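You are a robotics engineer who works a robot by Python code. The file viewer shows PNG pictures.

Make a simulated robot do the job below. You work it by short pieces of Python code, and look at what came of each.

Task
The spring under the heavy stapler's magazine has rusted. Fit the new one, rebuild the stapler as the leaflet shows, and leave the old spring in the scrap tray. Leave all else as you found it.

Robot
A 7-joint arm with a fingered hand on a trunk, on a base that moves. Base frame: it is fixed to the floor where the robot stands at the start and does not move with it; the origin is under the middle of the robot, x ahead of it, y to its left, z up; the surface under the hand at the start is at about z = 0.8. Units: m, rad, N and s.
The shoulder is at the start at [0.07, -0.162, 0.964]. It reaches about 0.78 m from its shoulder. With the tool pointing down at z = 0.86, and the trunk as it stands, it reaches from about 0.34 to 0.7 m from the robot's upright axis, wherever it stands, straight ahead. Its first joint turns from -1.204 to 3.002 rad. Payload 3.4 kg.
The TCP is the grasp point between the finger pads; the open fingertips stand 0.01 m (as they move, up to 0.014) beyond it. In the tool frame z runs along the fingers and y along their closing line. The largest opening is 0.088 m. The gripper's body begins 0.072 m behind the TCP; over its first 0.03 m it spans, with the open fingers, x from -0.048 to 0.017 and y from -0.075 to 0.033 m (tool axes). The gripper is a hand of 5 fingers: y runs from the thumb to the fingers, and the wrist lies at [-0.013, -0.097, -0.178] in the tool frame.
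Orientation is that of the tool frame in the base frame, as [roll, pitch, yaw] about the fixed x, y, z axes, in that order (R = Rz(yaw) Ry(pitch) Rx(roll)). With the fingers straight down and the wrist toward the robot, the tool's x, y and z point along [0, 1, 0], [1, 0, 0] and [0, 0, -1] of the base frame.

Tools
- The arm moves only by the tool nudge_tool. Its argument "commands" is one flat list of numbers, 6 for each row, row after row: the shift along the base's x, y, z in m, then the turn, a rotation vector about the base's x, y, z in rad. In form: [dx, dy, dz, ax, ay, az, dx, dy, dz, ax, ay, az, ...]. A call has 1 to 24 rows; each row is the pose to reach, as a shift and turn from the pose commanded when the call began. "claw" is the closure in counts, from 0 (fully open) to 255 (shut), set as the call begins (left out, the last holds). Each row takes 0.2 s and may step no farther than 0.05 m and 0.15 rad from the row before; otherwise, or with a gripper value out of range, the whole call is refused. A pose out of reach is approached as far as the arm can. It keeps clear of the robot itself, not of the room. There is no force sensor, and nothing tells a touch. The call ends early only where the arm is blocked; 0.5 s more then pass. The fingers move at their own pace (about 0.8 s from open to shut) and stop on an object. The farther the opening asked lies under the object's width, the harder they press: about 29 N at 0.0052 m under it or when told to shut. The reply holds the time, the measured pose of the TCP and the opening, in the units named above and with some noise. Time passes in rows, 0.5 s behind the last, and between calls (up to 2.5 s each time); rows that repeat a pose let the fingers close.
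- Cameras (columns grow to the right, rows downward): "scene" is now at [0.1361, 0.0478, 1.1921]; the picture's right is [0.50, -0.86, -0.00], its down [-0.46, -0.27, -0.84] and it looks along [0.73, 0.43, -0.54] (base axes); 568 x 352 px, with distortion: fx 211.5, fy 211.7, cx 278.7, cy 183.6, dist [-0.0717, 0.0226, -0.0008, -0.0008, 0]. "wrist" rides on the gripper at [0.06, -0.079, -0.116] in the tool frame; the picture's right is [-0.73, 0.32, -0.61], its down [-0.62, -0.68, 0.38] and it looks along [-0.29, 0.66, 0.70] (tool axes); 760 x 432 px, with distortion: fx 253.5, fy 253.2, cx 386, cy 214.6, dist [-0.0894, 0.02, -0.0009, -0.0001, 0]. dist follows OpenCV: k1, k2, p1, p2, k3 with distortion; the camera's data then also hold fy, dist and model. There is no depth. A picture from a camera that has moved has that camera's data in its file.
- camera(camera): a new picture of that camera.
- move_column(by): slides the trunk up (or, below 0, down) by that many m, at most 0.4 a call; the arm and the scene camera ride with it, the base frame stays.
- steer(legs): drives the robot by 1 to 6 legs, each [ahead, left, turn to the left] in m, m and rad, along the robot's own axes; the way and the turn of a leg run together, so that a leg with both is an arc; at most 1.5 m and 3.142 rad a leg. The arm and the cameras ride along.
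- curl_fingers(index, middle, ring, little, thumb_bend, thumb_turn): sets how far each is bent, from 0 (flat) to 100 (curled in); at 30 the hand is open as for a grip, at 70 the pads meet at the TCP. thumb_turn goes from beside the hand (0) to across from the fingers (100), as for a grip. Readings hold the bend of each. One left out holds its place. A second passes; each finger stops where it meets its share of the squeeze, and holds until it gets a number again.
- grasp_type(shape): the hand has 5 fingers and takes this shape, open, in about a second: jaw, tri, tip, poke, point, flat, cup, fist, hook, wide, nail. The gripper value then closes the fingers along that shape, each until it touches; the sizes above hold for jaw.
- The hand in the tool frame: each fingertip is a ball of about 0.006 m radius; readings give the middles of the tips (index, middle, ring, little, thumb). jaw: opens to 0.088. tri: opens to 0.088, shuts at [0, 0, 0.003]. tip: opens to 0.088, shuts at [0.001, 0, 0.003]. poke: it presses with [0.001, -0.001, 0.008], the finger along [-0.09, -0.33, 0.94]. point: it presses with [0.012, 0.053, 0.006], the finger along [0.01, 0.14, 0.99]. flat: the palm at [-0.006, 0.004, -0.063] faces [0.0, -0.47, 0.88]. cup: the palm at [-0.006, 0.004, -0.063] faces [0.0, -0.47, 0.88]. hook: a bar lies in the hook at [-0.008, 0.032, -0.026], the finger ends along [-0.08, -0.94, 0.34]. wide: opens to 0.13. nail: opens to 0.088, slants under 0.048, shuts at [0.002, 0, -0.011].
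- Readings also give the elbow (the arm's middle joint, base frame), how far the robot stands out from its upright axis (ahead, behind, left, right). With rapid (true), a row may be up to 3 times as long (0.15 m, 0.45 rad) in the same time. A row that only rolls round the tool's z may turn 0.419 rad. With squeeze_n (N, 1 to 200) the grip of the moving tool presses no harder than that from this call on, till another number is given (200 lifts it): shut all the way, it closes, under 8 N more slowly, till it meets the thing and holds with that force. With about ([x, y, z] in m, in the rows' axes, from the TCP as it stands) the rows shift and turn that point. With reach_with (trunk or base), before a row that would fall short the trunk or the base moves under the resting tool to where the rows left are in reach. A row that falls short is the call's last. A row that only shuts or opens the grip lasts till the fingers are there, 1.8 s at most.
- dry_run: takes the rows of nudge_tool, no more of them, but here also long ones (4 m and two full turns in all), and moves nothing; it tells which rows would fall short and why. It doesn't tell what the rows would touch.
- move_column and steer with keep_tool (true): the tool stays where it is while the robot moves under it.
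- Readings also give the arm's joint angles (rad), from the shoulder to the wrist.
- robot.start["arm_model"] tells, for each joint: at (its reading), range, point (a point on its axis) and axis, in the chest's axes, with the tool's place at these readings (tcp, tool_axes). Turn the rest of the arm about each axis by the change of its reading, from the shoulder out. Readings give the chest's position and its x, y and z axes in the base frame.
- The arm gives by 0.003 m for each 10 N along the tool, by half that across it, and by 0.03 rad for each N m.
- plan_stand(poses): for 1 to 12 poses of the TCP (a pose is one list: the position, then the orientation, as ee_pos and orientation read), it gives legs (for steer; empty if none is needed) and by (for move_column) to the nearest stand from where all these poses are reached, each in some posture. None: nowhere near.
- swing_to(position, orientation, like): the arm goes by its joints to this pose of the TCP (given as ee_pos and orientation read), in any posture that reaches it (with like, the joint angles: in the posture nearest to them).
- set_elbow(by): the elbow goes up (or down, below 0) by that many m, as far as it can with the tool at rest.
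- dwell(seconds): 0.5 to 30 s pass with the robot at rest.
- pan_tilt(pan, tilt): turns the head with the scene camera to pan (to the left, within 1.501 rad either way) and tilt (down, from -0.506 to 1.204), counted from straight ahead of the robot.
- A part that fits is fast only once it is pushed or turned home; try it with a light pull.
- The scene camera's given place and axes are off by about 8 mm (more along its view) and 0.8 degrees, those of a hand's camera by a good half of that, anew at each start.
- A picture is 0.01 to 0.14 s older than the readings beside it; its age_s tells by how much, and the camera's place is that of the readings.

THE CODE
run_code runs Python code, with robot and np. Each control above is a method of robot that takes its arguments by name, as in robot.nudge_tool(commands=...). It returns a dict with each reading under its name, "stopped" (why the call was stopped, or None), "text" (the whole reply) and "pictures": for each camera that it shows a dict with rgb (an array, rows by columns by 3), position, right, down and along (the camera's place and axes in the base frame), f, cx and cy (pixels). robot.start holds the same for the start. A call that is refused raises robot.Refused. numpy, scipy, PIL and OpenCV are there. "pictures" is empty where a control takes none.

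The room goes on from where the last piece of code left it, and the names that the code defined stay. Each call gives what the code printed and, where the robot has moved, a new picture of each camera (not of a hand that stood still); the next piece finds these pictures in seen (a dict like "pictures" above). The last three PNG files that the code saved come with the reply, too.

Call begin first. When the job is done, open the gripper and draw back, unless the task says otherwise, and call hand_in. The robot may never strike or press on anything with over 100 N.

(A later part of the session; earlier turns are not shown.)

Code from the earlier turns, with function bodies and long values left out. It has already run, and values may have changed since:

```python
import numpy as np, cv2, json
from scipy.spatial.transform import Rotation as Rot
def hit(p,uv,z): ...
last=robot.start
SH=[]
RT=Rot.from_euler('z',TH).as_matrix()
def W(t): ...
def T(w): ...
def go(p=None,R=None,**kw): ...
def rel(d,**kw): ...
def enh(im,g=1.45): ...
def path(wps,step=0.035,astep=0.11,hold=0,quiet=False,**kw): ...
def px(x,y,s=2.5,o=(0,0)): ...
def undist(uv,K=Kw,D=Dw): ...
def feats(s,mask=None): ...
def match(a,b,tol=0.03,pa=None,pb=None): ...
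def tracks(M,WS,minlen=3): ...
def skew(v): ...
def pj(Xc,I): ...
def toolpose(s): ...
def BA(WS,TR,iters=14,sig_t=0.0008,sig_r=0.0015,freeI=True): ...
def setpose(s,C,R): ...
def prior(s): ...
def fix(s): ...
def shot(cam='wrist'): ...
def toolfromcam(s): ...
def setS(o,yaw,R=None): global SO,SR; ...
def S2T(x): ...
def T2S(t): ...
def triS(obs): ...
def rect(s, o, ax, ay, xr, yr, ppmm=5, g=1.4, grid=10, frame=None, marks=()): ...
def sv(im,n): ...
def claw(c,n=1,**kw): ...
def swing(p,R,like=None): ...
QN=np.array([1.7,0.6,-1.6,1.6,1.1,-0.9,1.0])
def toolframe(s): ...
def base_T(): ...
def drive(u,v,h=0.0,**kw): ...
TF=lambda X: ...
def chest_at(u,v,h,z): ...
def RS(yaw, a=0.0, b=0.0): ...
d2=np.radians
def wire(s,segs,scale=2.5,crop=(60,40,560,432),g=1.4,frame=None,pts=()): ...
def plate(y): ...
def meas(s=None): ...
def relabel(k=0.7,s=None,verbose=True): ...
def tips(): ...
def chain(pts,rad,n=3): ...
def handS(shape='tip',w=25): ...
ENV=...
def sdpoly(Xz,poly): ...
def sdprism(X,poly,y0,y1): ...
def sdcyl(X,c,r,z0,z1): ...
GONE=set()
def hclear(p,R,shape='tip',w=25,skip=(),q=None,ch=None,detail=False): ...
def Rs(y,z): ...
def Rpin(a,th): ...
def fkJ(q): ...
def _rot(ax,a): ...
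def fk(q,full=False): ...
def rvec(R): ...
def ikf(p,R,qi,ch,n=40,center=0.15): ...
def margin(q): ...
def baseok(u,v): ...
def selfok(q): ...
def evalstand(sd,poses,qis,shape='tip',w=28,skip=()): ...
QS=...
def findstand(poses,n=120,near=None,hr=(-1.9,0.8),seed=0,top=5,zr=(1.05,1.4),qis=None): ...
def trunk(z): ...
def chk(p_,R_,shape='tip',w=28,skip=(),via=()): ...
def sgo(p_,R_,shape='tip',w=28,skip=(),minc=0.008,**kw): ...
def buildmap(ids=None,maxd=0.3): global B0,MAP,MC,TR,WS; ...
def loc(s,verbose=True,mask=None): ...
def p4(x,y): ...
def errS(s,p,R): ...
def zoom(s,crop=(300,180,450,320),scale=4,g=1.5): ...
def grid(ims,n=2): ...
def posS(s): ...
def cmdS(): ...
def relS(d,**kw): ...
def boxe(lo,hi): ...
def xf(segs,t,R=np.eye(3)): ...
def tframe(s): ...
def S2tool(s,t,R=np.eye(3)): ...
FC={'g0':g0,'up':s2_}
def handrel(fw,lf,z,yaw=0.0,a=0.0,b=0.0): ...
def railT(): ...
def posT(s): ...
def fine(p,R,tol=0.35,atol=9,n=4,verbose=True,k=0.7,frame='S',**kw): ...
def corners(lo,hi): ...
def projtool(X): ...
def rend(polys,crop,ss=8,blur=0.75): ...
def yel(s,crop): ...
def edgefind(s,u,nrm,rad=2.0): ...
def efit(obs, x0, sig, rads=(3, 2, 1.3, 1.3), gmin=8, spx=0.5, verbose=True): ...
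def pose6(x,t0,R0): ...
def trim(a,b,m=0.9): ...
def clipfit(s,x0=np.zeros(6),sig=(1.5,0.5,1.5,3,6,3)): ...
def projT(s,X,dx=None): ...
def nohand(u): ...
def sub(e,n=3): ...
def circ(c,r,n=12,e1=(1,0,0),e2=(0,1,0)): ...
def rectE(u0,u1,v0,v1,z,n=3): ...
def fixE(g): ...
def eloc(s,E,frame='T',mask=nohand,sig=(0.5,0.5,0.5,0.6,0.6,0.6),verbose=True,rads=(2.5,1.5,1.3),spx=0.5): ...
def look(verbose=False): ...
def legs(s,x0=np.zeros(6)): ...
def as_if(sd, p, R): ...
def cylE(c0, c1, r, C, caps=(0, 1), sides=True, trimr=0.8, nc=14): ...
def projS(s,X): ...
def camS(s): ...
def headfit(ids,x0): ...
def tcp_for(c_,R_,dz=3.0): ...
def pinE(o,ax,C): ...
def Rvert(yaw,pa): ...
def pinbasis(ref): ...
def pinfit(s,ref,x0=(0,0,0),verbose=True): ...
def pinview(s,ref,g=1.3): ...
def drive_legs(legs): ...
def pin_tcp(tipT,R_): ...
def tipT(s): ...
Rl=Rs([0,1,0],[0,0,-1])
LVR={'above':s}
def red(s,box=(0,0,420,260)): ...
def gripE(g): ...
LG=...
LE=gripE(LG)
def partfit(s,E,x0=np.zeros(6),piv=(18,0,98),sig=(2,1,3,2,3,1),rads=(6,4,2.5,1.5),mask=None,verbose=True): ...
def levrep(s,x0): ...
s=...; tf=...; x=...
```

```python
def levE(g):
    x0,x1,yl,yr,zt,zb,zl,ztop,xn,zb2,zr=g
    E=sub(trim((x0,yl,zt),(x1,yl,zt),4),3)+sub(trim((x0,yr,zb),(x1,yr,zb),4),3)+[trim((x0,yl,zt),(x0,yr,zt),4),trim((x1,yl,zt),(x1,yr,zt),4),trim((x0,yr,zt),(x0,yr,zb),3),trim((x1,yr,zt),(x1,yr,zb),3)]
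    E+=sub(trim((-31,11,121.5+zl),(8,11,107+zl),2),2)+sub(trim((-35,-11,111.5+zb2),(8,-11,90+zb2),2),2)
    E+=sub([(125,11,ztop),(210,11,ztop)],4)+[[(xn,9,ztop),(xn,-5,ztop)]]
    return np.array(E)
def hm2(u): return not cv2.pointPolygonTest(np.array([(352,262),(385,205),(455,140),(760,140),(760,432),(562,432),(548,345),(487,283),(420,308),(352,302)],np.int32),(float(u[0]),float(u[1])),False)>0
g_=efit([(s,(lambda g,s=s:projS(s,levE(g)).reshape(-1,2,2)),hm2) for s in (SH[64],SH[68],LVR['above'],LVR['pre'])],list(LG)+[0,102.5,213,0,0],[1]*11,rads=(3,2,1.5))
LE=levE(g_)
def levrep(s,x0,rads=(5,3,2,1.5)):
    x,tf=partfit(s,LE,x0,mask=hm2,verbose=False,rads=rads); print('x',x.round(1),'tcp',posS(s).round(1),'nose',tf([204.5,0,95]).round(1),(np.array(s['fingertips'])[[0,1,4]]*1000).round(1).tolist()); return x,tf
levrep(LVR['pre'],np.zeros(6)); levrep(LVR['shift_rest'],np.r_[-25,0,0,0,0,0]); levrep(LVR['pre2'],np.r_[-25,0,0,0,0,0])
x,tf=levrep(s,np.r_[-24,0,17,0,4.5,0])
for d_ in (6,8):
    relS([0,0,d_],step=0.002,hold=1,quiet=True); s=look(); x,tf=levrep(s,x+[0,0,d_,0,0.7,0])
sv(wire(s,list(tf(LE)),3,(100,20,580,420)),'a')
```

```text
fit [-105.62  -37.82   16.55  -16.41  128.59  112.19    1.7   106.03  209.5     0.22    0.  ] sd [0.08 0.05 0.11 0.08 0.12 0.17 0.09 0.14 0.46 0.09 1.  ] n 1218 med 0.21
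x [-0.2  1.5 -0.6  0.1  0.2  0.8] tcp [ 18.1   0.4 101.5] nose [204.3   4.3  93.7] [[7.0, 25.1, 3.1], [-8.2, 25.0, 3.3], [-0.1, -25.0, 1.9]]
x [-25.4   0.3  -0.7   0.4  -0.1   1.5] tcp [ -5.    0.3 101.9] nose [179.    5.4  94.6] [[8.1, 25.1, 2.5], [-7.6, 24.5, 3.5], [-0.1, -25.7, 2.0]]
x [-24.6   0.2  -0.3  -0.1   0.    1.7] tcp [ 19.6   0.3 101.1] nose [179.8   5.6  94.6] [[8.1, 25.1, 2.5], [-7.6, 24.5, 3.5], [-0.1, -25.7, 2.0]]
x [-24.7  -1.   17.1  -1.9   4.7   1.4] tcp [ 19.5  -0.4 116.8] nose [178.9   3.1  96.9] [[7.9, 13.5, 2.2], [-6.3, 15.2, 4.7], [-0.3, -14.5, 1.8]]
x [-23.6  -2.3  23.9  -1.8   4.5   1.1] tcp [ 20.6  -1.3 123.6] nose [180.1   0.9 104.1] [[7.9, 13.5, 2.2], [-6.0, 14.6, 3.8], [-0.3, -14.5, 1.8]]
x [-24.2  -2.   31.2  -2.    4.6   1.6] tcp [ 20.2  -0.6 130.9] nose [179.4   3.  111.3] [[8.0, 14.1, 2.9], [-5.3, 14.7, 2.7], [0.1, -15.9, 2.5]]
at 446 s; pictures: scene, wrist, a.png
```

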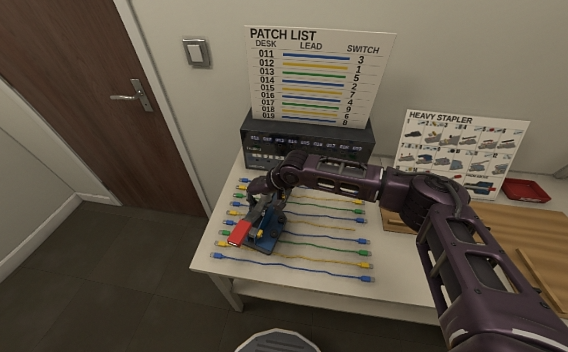

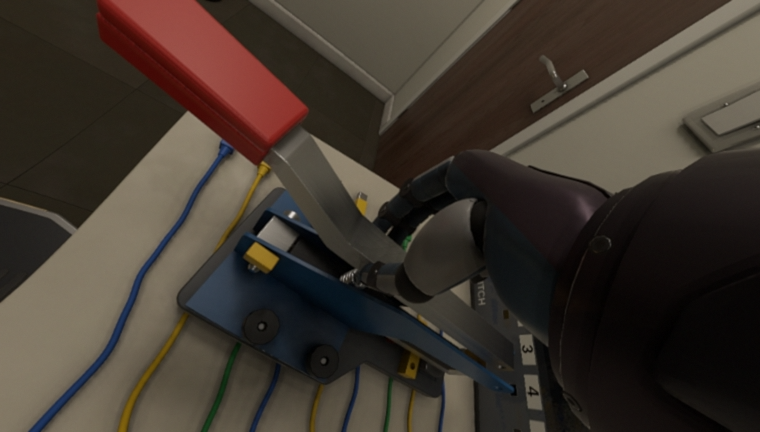

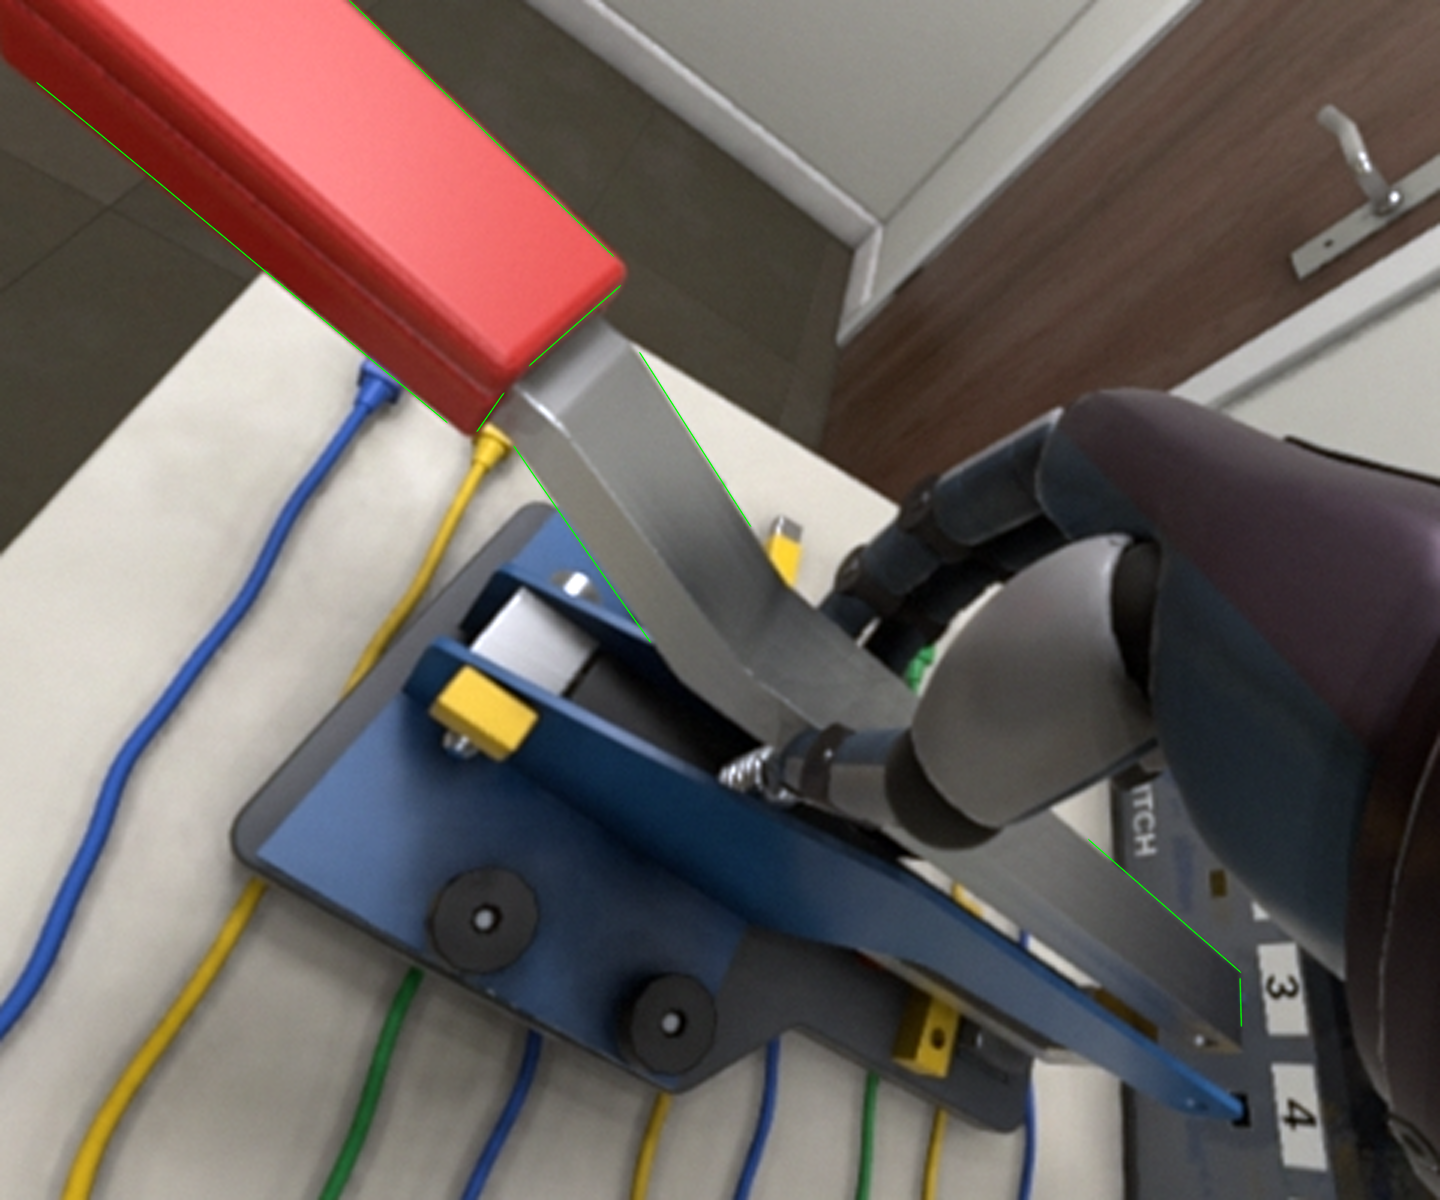

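```python
relS([0,0,40],step=0.008,hold=1,quiet=True); s=look(); x,tf=levrep(s,x+[0,0,40,0,0,0]); LVR['free']=s
GONE.add('lever')
for z_ in (815,819):
    sv(np.hstack([rect(SH[i],[0,0,z_],[0,-1,0],[1,0,0],(590,800),(420,640),3.5,frame=TF,g=1.2,grid=10) for i in (62,63)]),'a' if z_==815 else 'b')
sv(zoom(s,(200,120,600,432),3.5),'c')
```

```text
x [-24.9  -2.6  71.3  -1.3   4.8   2.3] tcp [ 19.7  -1.  170.8] nose [178.5   4.7 150.7] [[8.9, 13.9, 3.7], [-5.3, 14.7, 2.7], [0.1, -15.9, 2.5]]
at 448 s; pictures: scene, wrist, a.png, b.png, c.png
```

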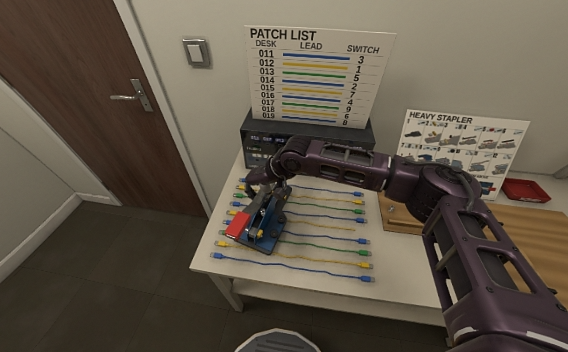

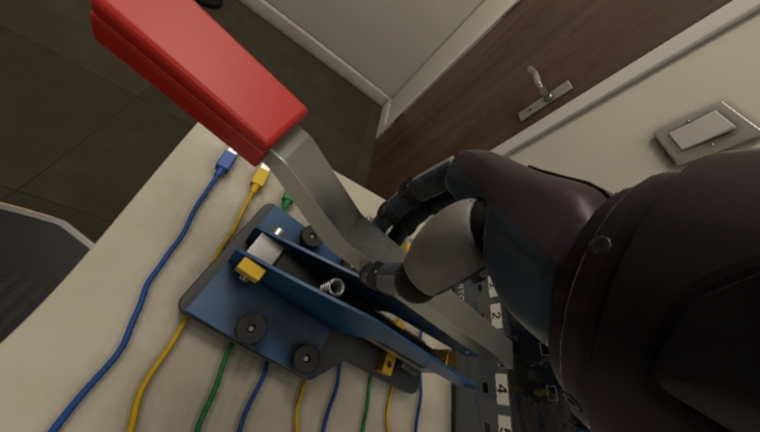

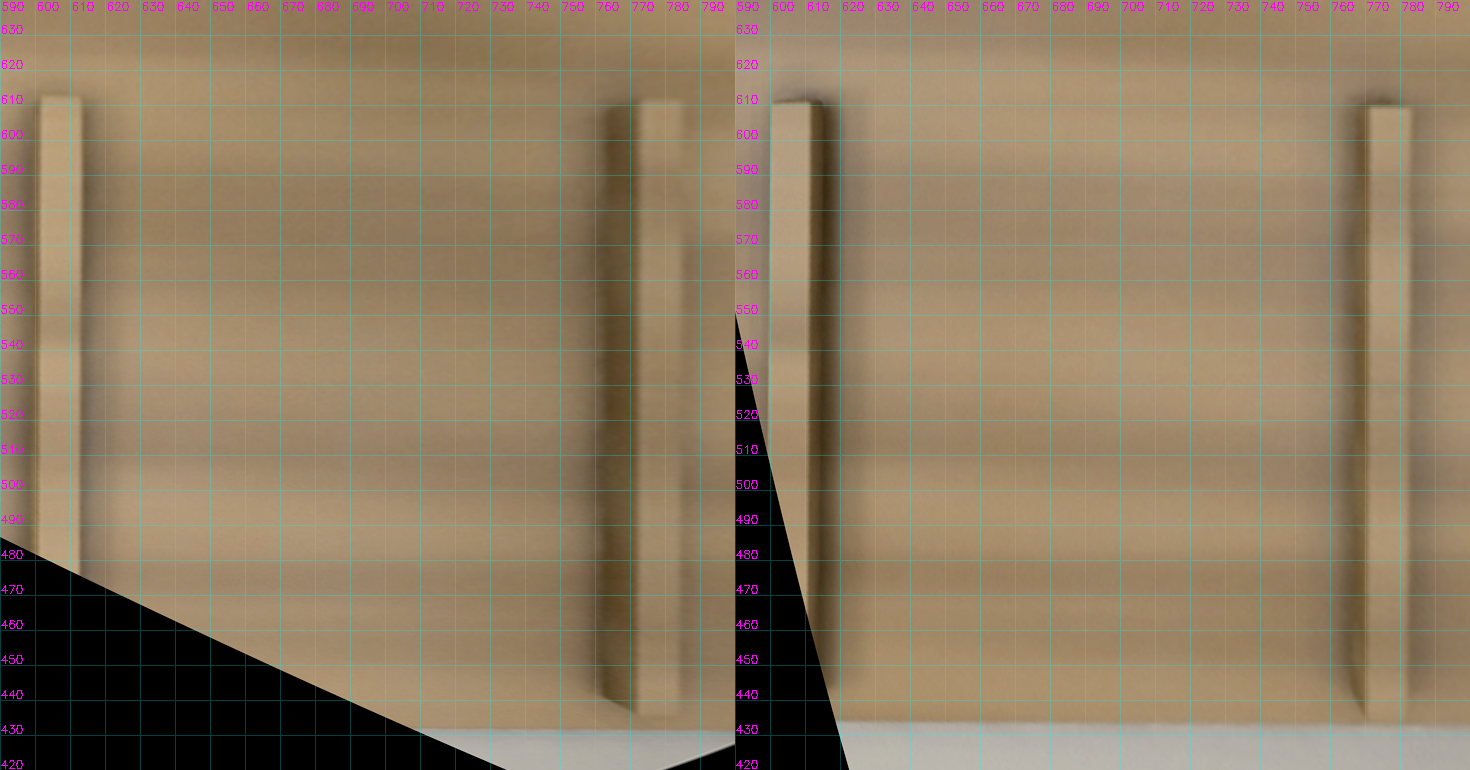

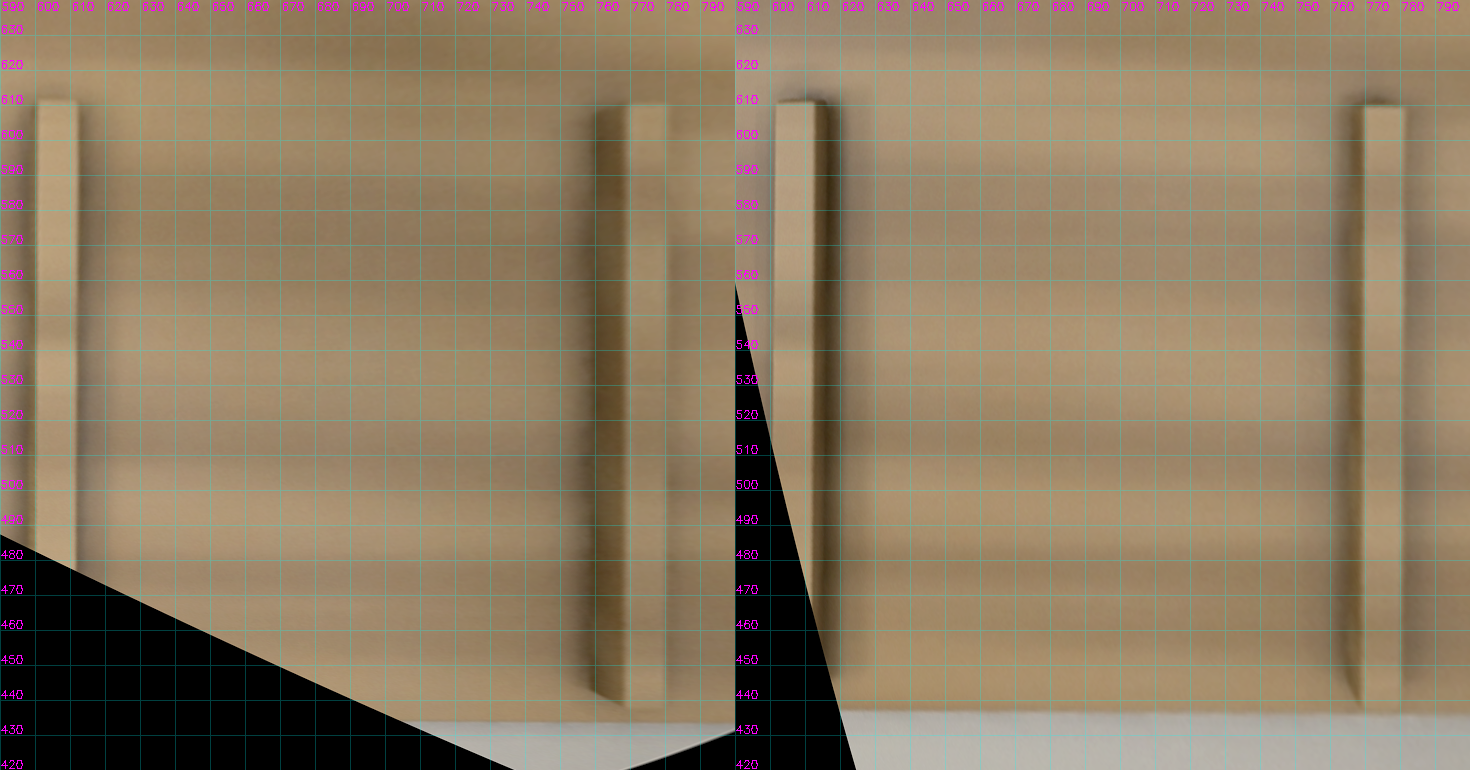

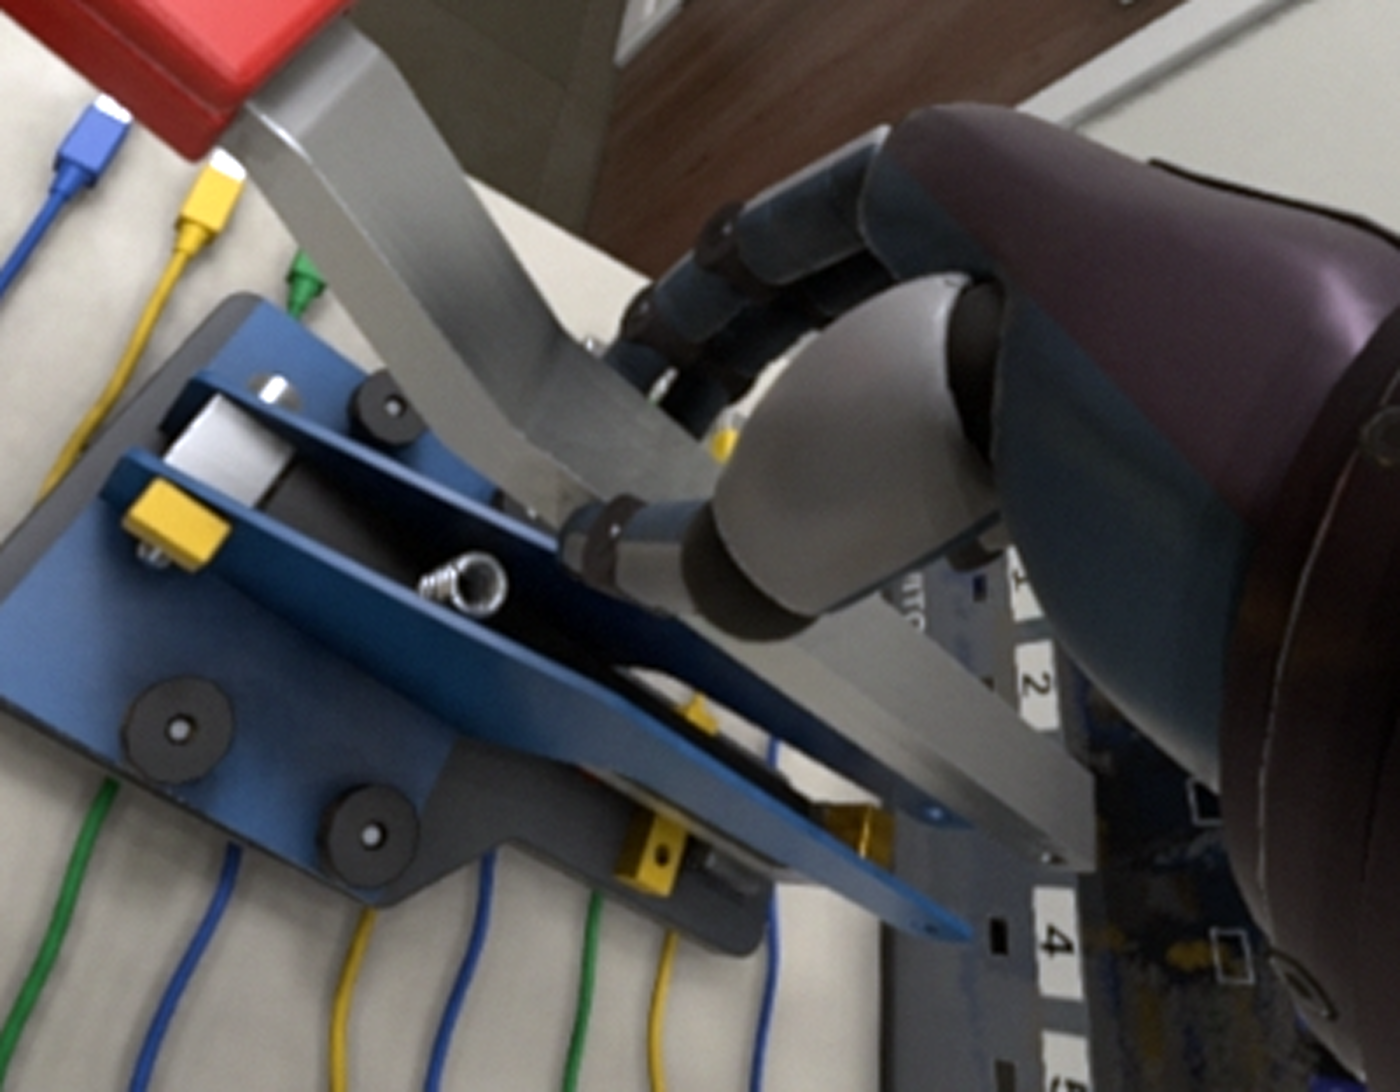

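```python
s=LVR['free']; print('upper spring',T2S(T(hit(s,(335.4,286.5),0.8865))))
ENV['rail1']=([0.437,-0.613,0.8],[0.611,-0.601,0.818]); ENV['rail2']=([0.437,-0.782,0.8],[0.611,-0.77,0.818])
def inhand(s,tf):
    # part frame (S coords at seat) -> tool: t (mm), R
    o=tf([0,0,0]); Rr=np.array([tf(e)-o for e in np.eye(3)]).T
    return S2tool(s,o,Rr)
LT,LR=inhand(s,tf); print(LT,LR)
def place(t,R,ptS,ptT,Rpart):
    # tool pose (T) that puts part point ptS (mm, part frame) at ptT (m) with the part's orientation Rpart (T)
    Rt=Rpart@R.T; return np.array(ptT)-Rt@(t+R@np.array(ptS,float))/1000,Rt
RZ=lambda a:Rot.from_euler('z',a).as_matrix()
# yaw/roll estimate of the fit is biased; use only its pitch
Rlp=lambda yaw: RS(yaw,-d2(4.6))
print((Rlp(0)@LR).round(3))
sgo([0.56,0.17,0.99],Rlp(d2(60)),'tri',18,step=0.02,astep=0.06)
sgo([0.55,-0.05,0.99],Rlp(0),'tri',18,step=0.02,astep=0.06); s=shot(); print(red(s),red(LVR['free']))
```

```text
upper spring [33.2496 -0.7595 86.5   ]
[52.5226 -4.4462 97.6561] [[-0.9957  0.0434 -0.0815]
 [ 0.0418  0.9989  0.021 ]
 [ 0.0823  0.0175 -0.9965]]
[[ 0.042  0.999  0.021]
 [-0.999  0.042 -0.001]
 [-0.002 -0.021  1.   ]]
at T [0.5589 0.1703 0.989 ] err mm(T) [-1.1  0.3 -1. ] ang [0.001 0.001 0.002] w 0.0155 q [1.452, 0.464, -1.616, 1.939, 1.051, -0.976, 0.531]
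at T [ 0.5478 -0.0491  0.9873] err mm(T) [-2.2  0.9 -2.7] ang [-0.004  0.006 -0.003] w 0.0161 q [1.532, 0.932, -1.848, 2.279, 0.686, -1.351, 1.494]
(array([236.7,  59.7]), np.int32(13722)) (array([212.1,  80.7]), np.int32(11907))
at 453 s; pictures: scene, wrist
```

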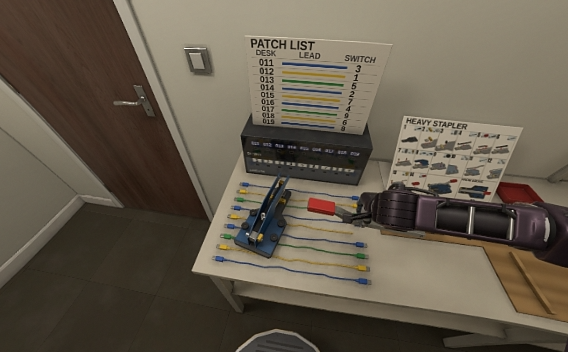

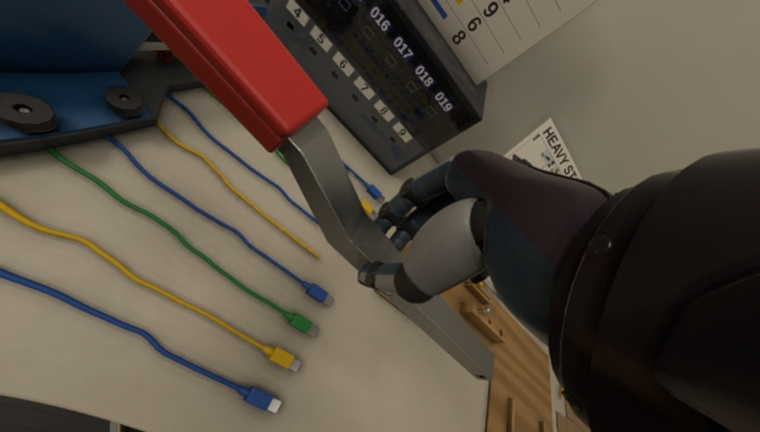

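```python
def toolfit(s,E,t0,R0,x0=np.zeros(6),sig=(2,1,2,3,6,3),rads=(6,4,2.5,1.5),mask=hm2,piv=(0,0,3)):
    piv=np.array(piv,float)
    def pose(x):
        dR=Rot.from_rotvec(np.radians(x[3:])).as_matrix(); return dR@(t0-piv)+piv+x[:3],dR@R0
    def fn(x): t,R=pose(x); return projtool(E.reshape(-1,3)@R.T+t).reshape(-1,2,2)
    x=efit([(s,fn,mask)],x0,sig,rads=rads); return pose(x)
best=None
for a_ in range(-14,15,1):
    dR=Rot.from_euler('y',d2(a_)).as_matrix(); t=dR@(LT-[0,0,3])+[0,0,3]; R=dR@LR
    u=projtool(R@np.array([-37.8,16.5,128.6])+t[None])[0]; dd=np.linalg.norm(u-[327,101])
    if best is None or dd<best[0]: best=(dd,a_)
print(best)
t1,R1=toolfit(s,LE,LT,LR,[0,0,0,0,best[1],0],rads=(8,6,4,2.5,1.5)); print(t1,R1.round(3)); tips()
sv(wire(s,list(LE@R1.T+t1),3,(100,0,580,420),frame=tframe(s)),'a')
```

```text
(np.float64(3.9846852352304722), 7)
fit [0.24 0.42 0.08 0.23 6.09 2.95] sd [0.07 0.25 0.2  0.48 0.07 0.18] n 326 med 0.11
[62.6709 -1.4425 91.6102] [[-0.982 -0.006 -0.188]
 [-0.01   1.     0.018]
 [ 0.188  0.02  -0.982]]
w 0.0161 tips [[7.7, 13.4, 3.5], [-9.1, 12.6, 2.5], [-22.5, -3.5, -54.7], [-31.2, -5.5, -58.5], [1.1, -15.6, 1.8]]
at 453 s; pictures: a.png
```

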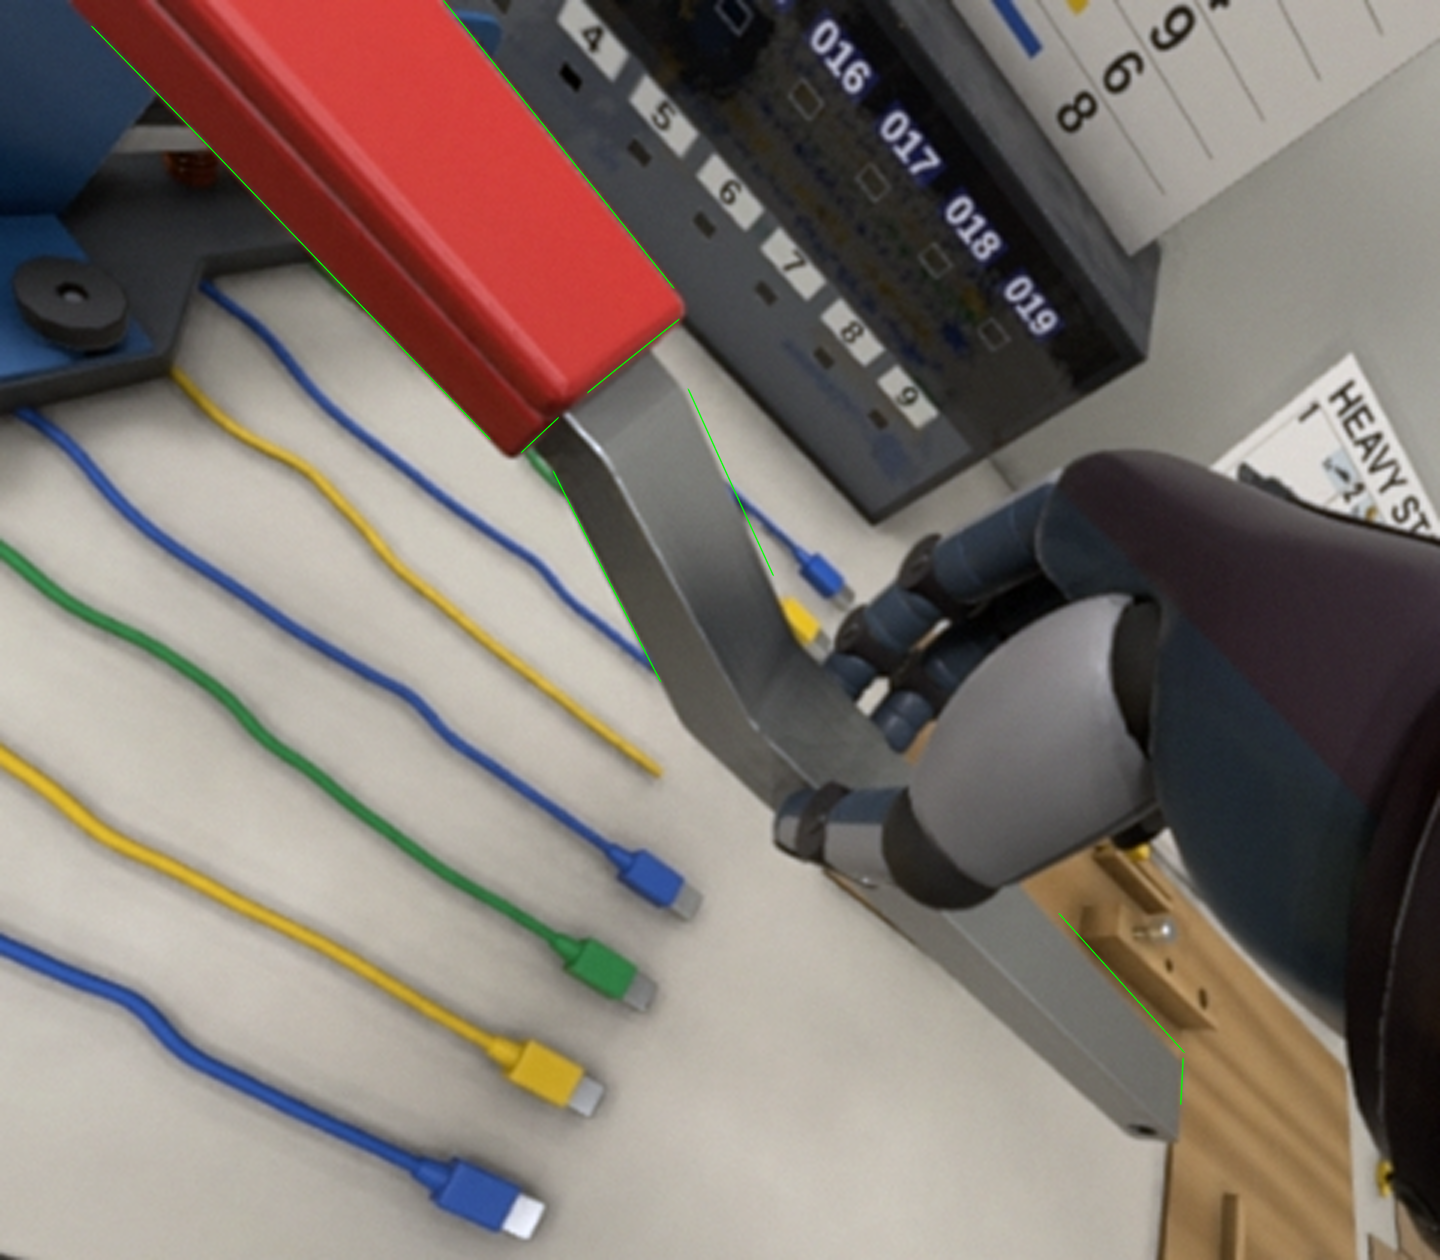

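```python
Rl2=RS(0,-d2(6))
print(chk(np.array([0.54,-0.29,0.90]),Rl2,'tri',18)[:2])
path([(W([0.545,-0.28,0.92]),RT@Rl2),(W([0.545,-0.29,0.86]),RT@Rl2)],step=0.03)
go([0.545,-0.29,0.826],Rl2,step=0.008); s=shot(); tips(); print(posT(s),red(s))
sv(zoom(s,(100,0,580,420),3),'a')
```

```text
((np.float64(0.08828473507102153), 'table'), np.float64(0.17327548638723167))
at T [ 0.5448 -0.2918  0.8611] err mm(T) [-0.2 -1.8  1.1] ang [-0.003  0.006  0.004] w 0.0154 q [1.347, 1.335, -2.065, 1.733, 0.504, -0.487, 1.14]
at T [ 0.5451 -0.2902  0.8263] err mm(T) [ 0.1 -0.2  0.3] ang [-0.003  0.006  0.004] w 0.0154 q [1.206, 1.267, -2.009, 1.641, 0.36, -0.44, 1.288]
w 0.0154 tips [[7.4, 12.8, 2.9], [-7.9, 13.6, 4.5], [-22.5, -3.5, -54.7], [-31.2, -5.5, -58.5], [0.4, -15.4, 2.3]]
[ 545.3142 -290.2188  826.5479] (array([220.5,  66.1]), np.int32(16944))
at 459 s; pictures: scene, wrist, a.png
```

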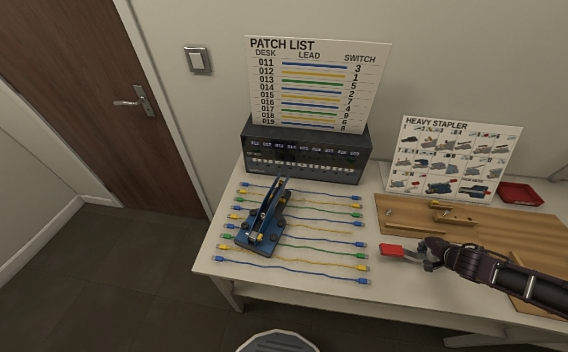

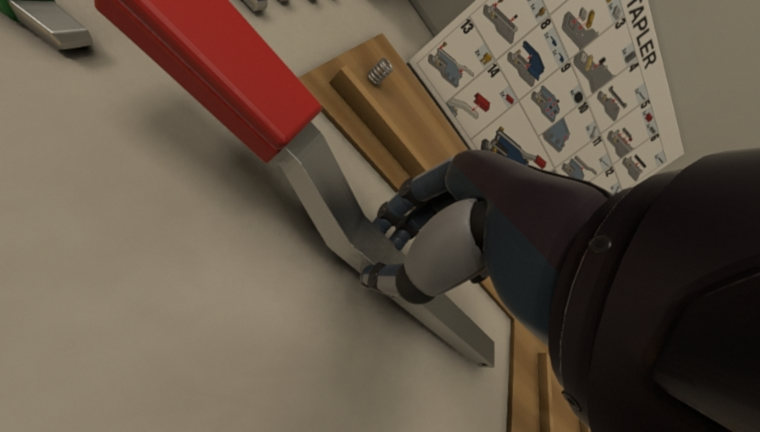

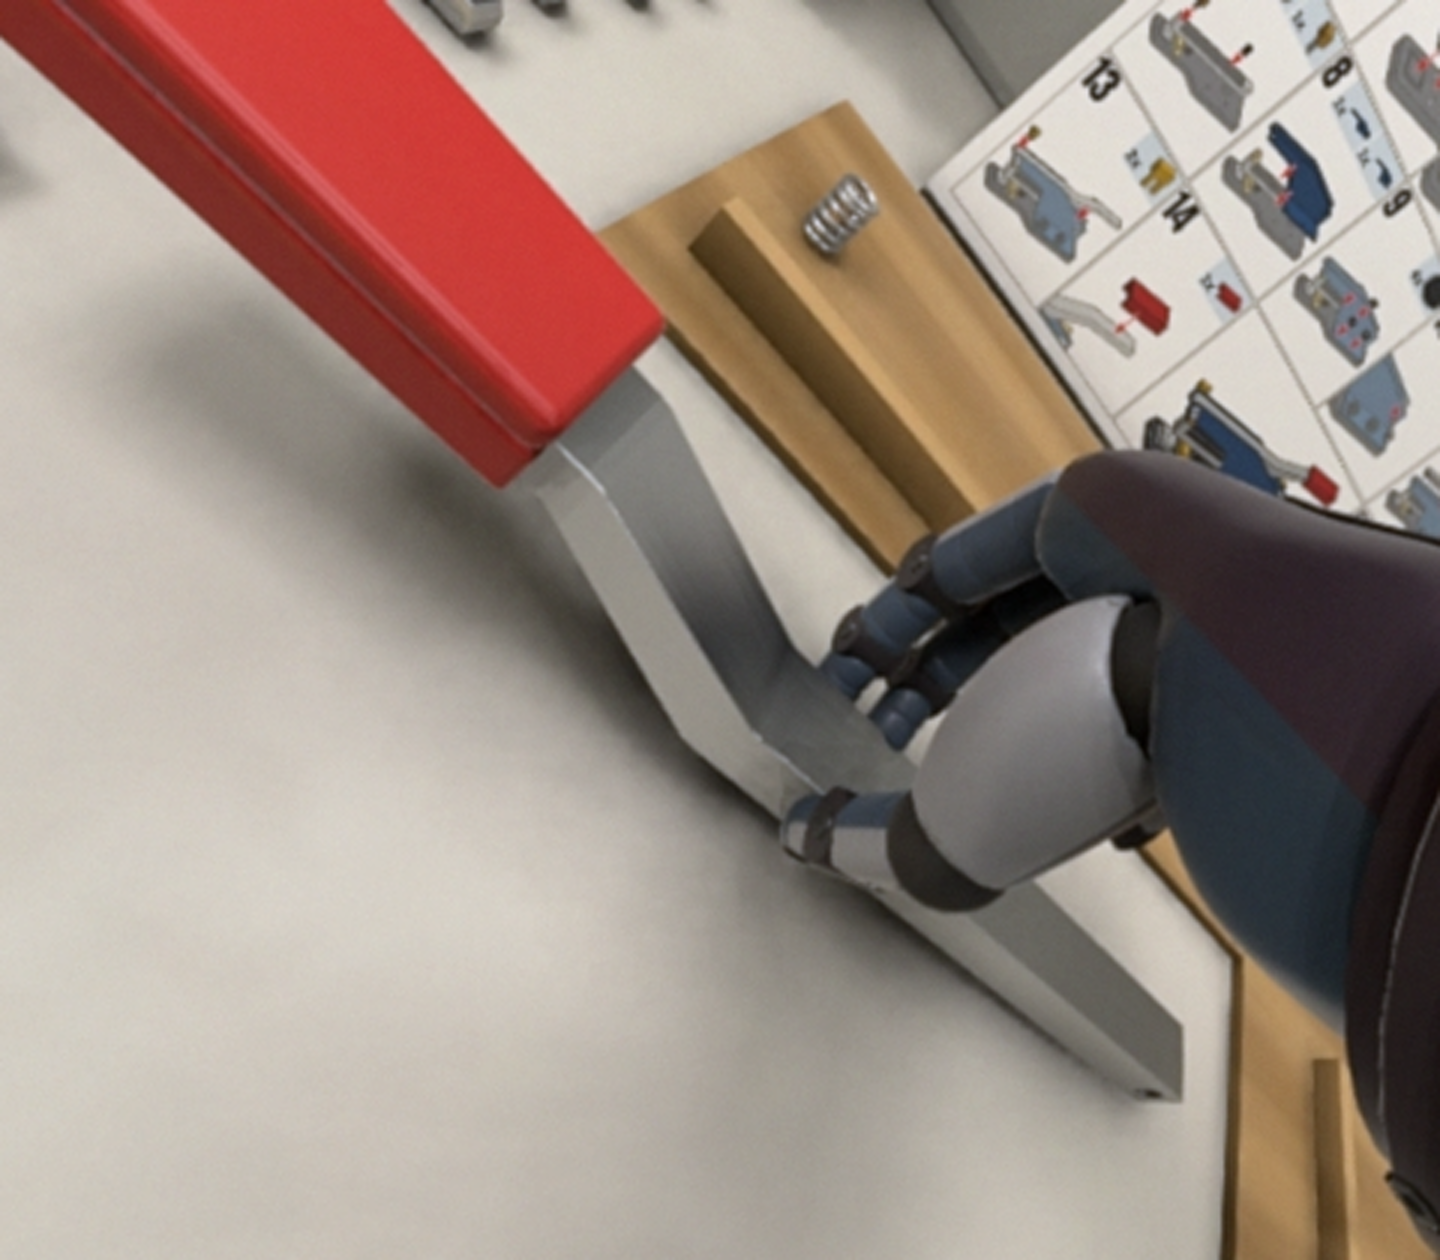

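```python
for z_ in (0.823,0.8205,0.8185):
    go([0.545,-0.29,z_],Rl2,step=0.002,hold=1,quiet=True); s=look(); print(z_,posT(s),red(s))
    if posT(s)[2]/1000>z_+0.0013: break
claw(140,5); s1_=look(); print(red(s1_))
rel([0,0,0.06],step=0.015,hold=1); s2_=look()
sv(grid([zoom(s1_,(100,0,580,420),1.6),zoom(s2_,(100,0,580,420),1.6)]),'a')
```

```text
0.823 [ 544.618  -290.7276  823.7026] (array([213.7,  67.2]), np.int32(17425))
0.8205 [ 544.7117 -290.7116  822.1855] (array([215.3,  66.7]), np.int32(16975))
(array([214.5,  67.1]), np.int32(17411))
at T [ 0.5441 -0.2891  0.88  ] err mm(T) [-0.9  0.9 -0.5] ang [-0.003  0.006  0.006] w 0.0402 q [1.375, 1.374, -2.028, 1.785, 0.59, -0.532, 1.042]
at 464 s; pictures: scene, wrist, a.png
```

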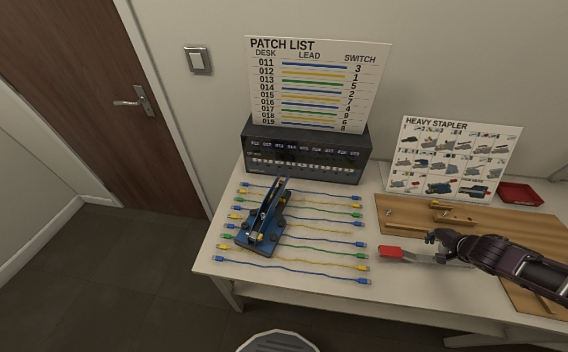

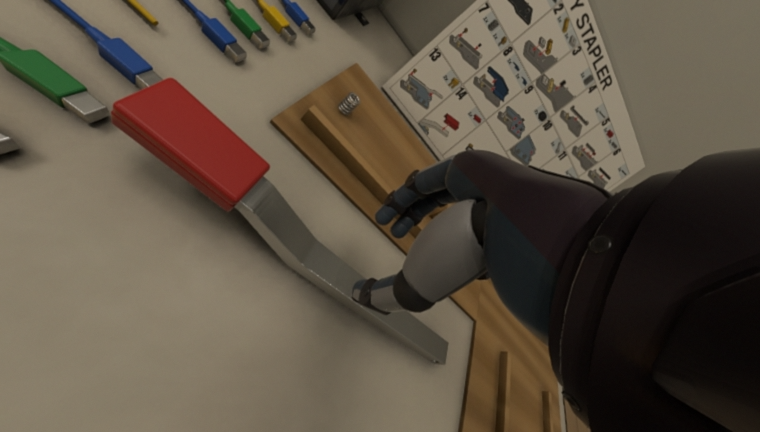

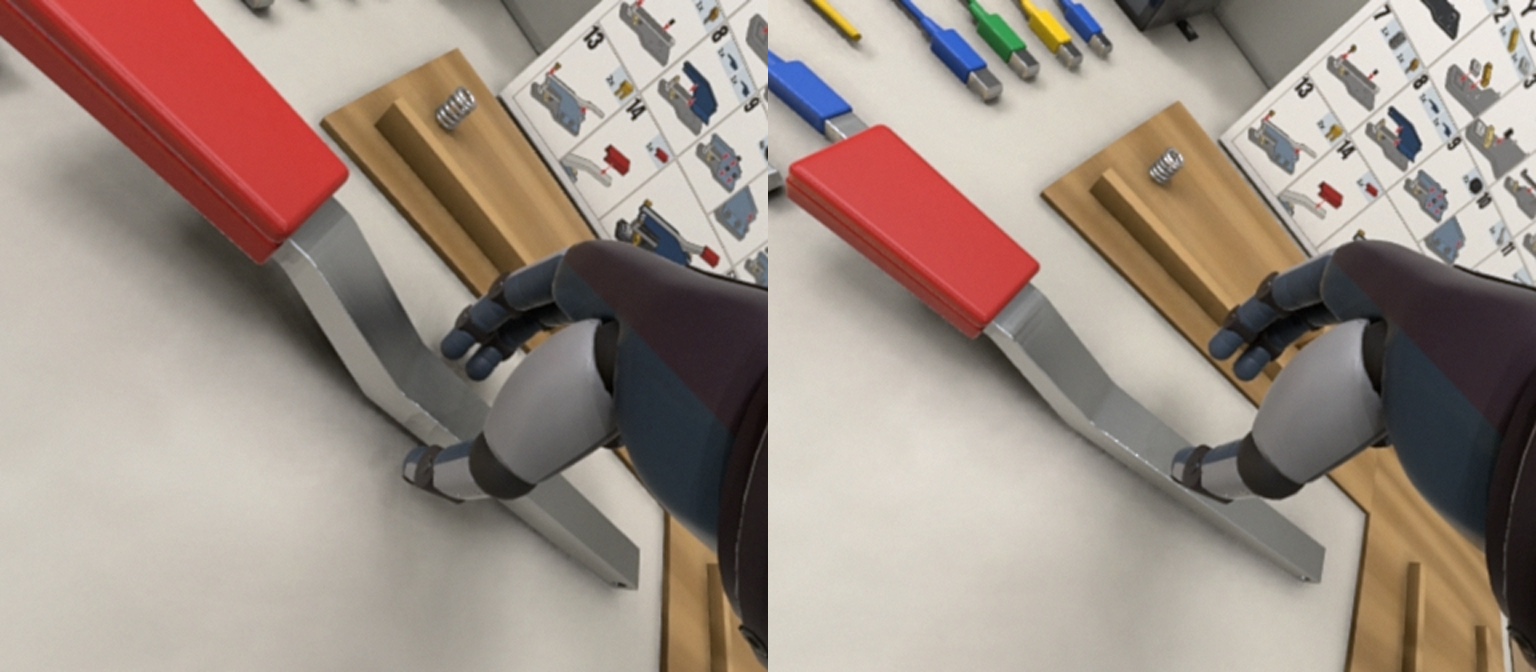

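```python
import inspect
ENV['lever']=([0.530,-0.465,0.8],[0.560,-0.135,0.842])
rel([0,0,0.10])
s=look(); sv(cv2.resize(enh(s['rgb'],1.3),None,fx=2,fy=2),'a'); print(s['id'])
print({k:(v['id'] if isinstance(v,dict) else v) for k,v in FC.items()})
```

```text
at T [ 0.543  -0.2911  0.9827] err mm(T) [-2.  -1.1  2.2] ang [-0.004  0.004  0.004] w 0.0398 q [1.592, 1.524, -1.895, 1.955, 0.962, -0.789, 0.665]
190
{'g0': 80, 'up': 85}
at 465 s; pictures: scene, wrist, a.png
```

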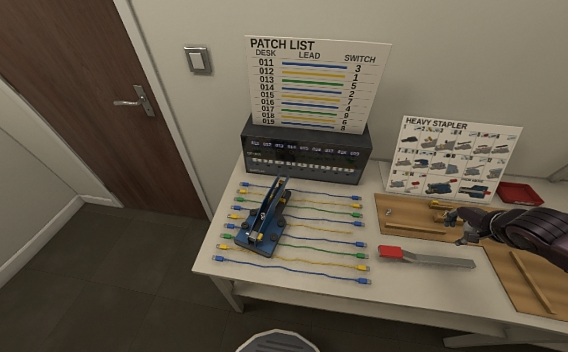

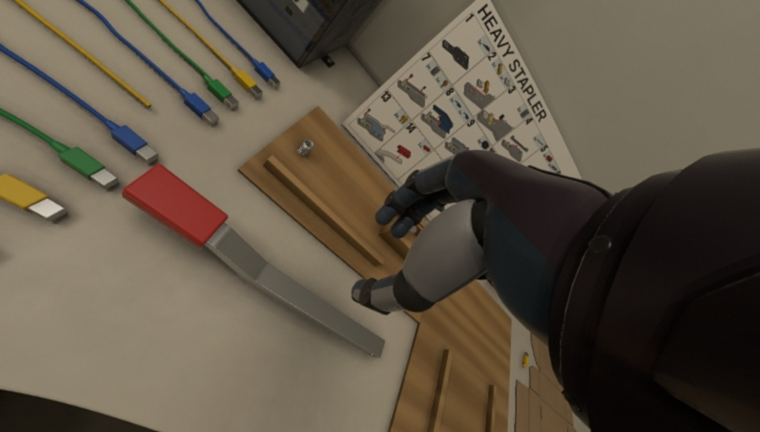

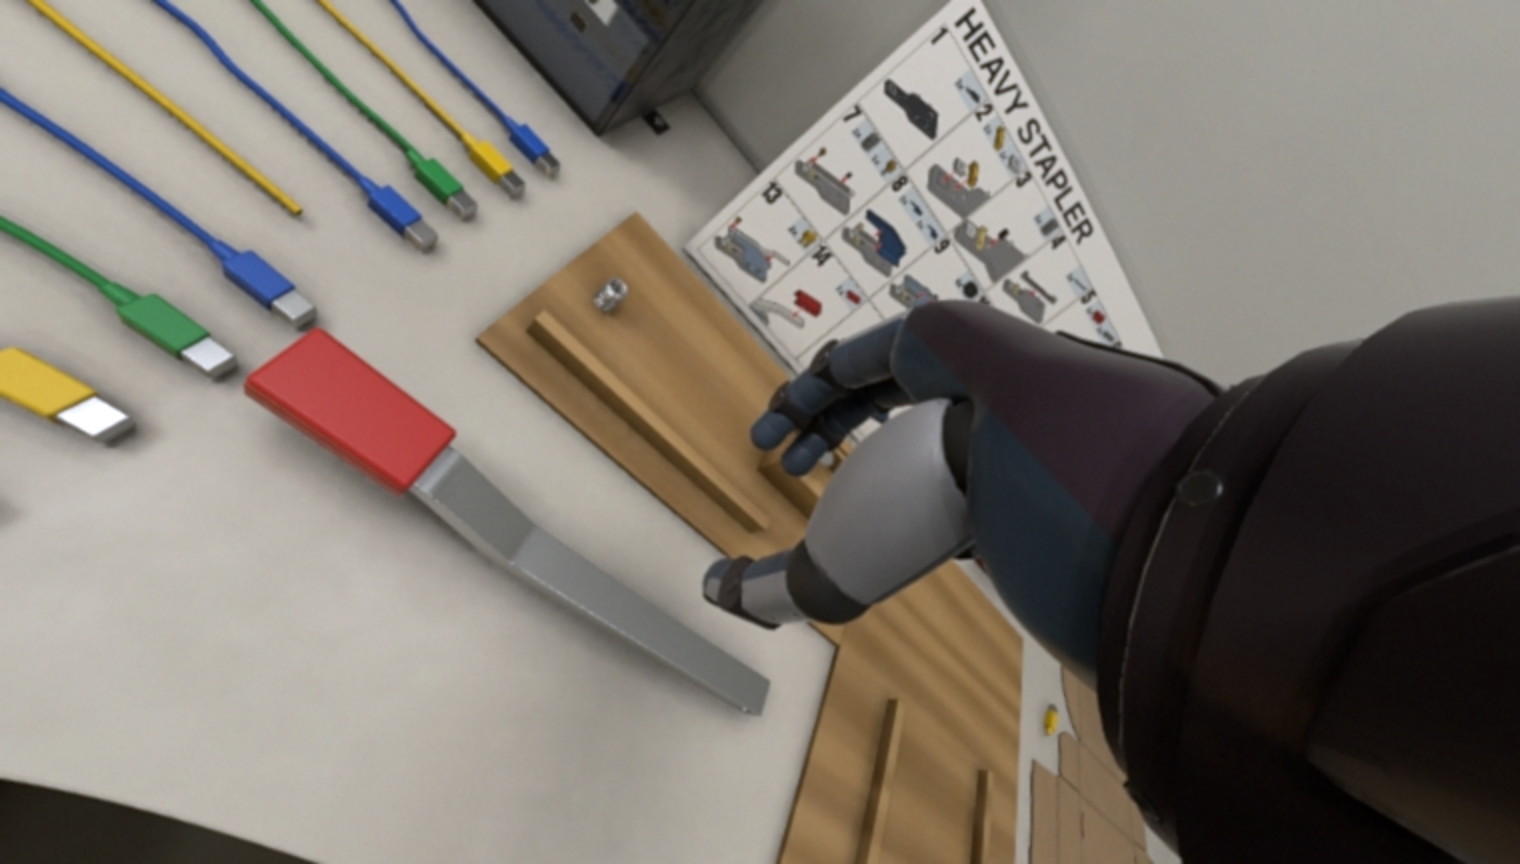

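```python
Rc=Rs([1,0,0],[0,0,-1])
pc=S2T([-32.5,-22.3,67.4])
print(pc,hclear(pc,Rc,'tip',34,skip=('rclip',),detail=True))
poses=[(pc+[0,0,0.08],Rc),(pc,Rc)]
for sd in [(0.10,0.106,0,1.25),(0.05,0.30,0,1.25),(0.0,0.30,0,1.25),(0.05,0.2,0,1.25),(0.05,0.35,0,1.3),(0.10,0.30,0,1.3)]:
    m,qs=evalstand(sd,poses,QS); print(sd,round(m,2),None if not qs else qs[-1].round(2))
print(QS,QN)
```

```text
[0.5177 0.2272 0.8674] {'plR': np.float64(-1.4), 'mag': np.float64(4.3), 'plL': np.float64(24.1), 'nuts': np.float64(28.3)}
(0.1, 0.106, 0, 1.25) 0.09 [ 1.51 -0.25 -2.28  1.61  0.93 -1.32  2.43]
(0.05, 0.3, 0, 1.25) 0.18 [ 1.5   0.41 -2.27  1.91  0.56 -1.24  2.22]
(0.0, 0.3, 0, 1.25) 0.27 [ 1.48  0.4  -2.2   1.71  0.63 -1.12  2.06]
(0.05, 0.2, 0, 1.25) 0.19 [ 1.55  0.04 -2.32  1.72  0.78 -1.22  2.35]
(0.05, 0.35, 0, 1.3) 0.19 [ 1.3   0.57 -2.18  1.81  0.38 -1.16  2.1 ]
(0.1, 0.3, 0, 1.3) 0.06 [ 1.32  0.41 -2.28  1.94  0.39 -1.34  2.32]
[array([ 1.7,  0.6, -1.6,  1.6,  1.1, -0.9,  1. ]), array([ 1.4,  0.8, -1.7,  1.6,  1. , -0.8, -2. ]), array([ 1.4,  0.8, -1.7,  1.6,  1. , -0.8,  2.6]), array([ 1.3,  0.8, -1.7,  1.6,  2. , -0.8, -1. ])] [ 1.7  0.6 -1.6  1.6  1.1 -0.9  1. ]
at 465 s; pictures: none, as the robot has not moved
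```

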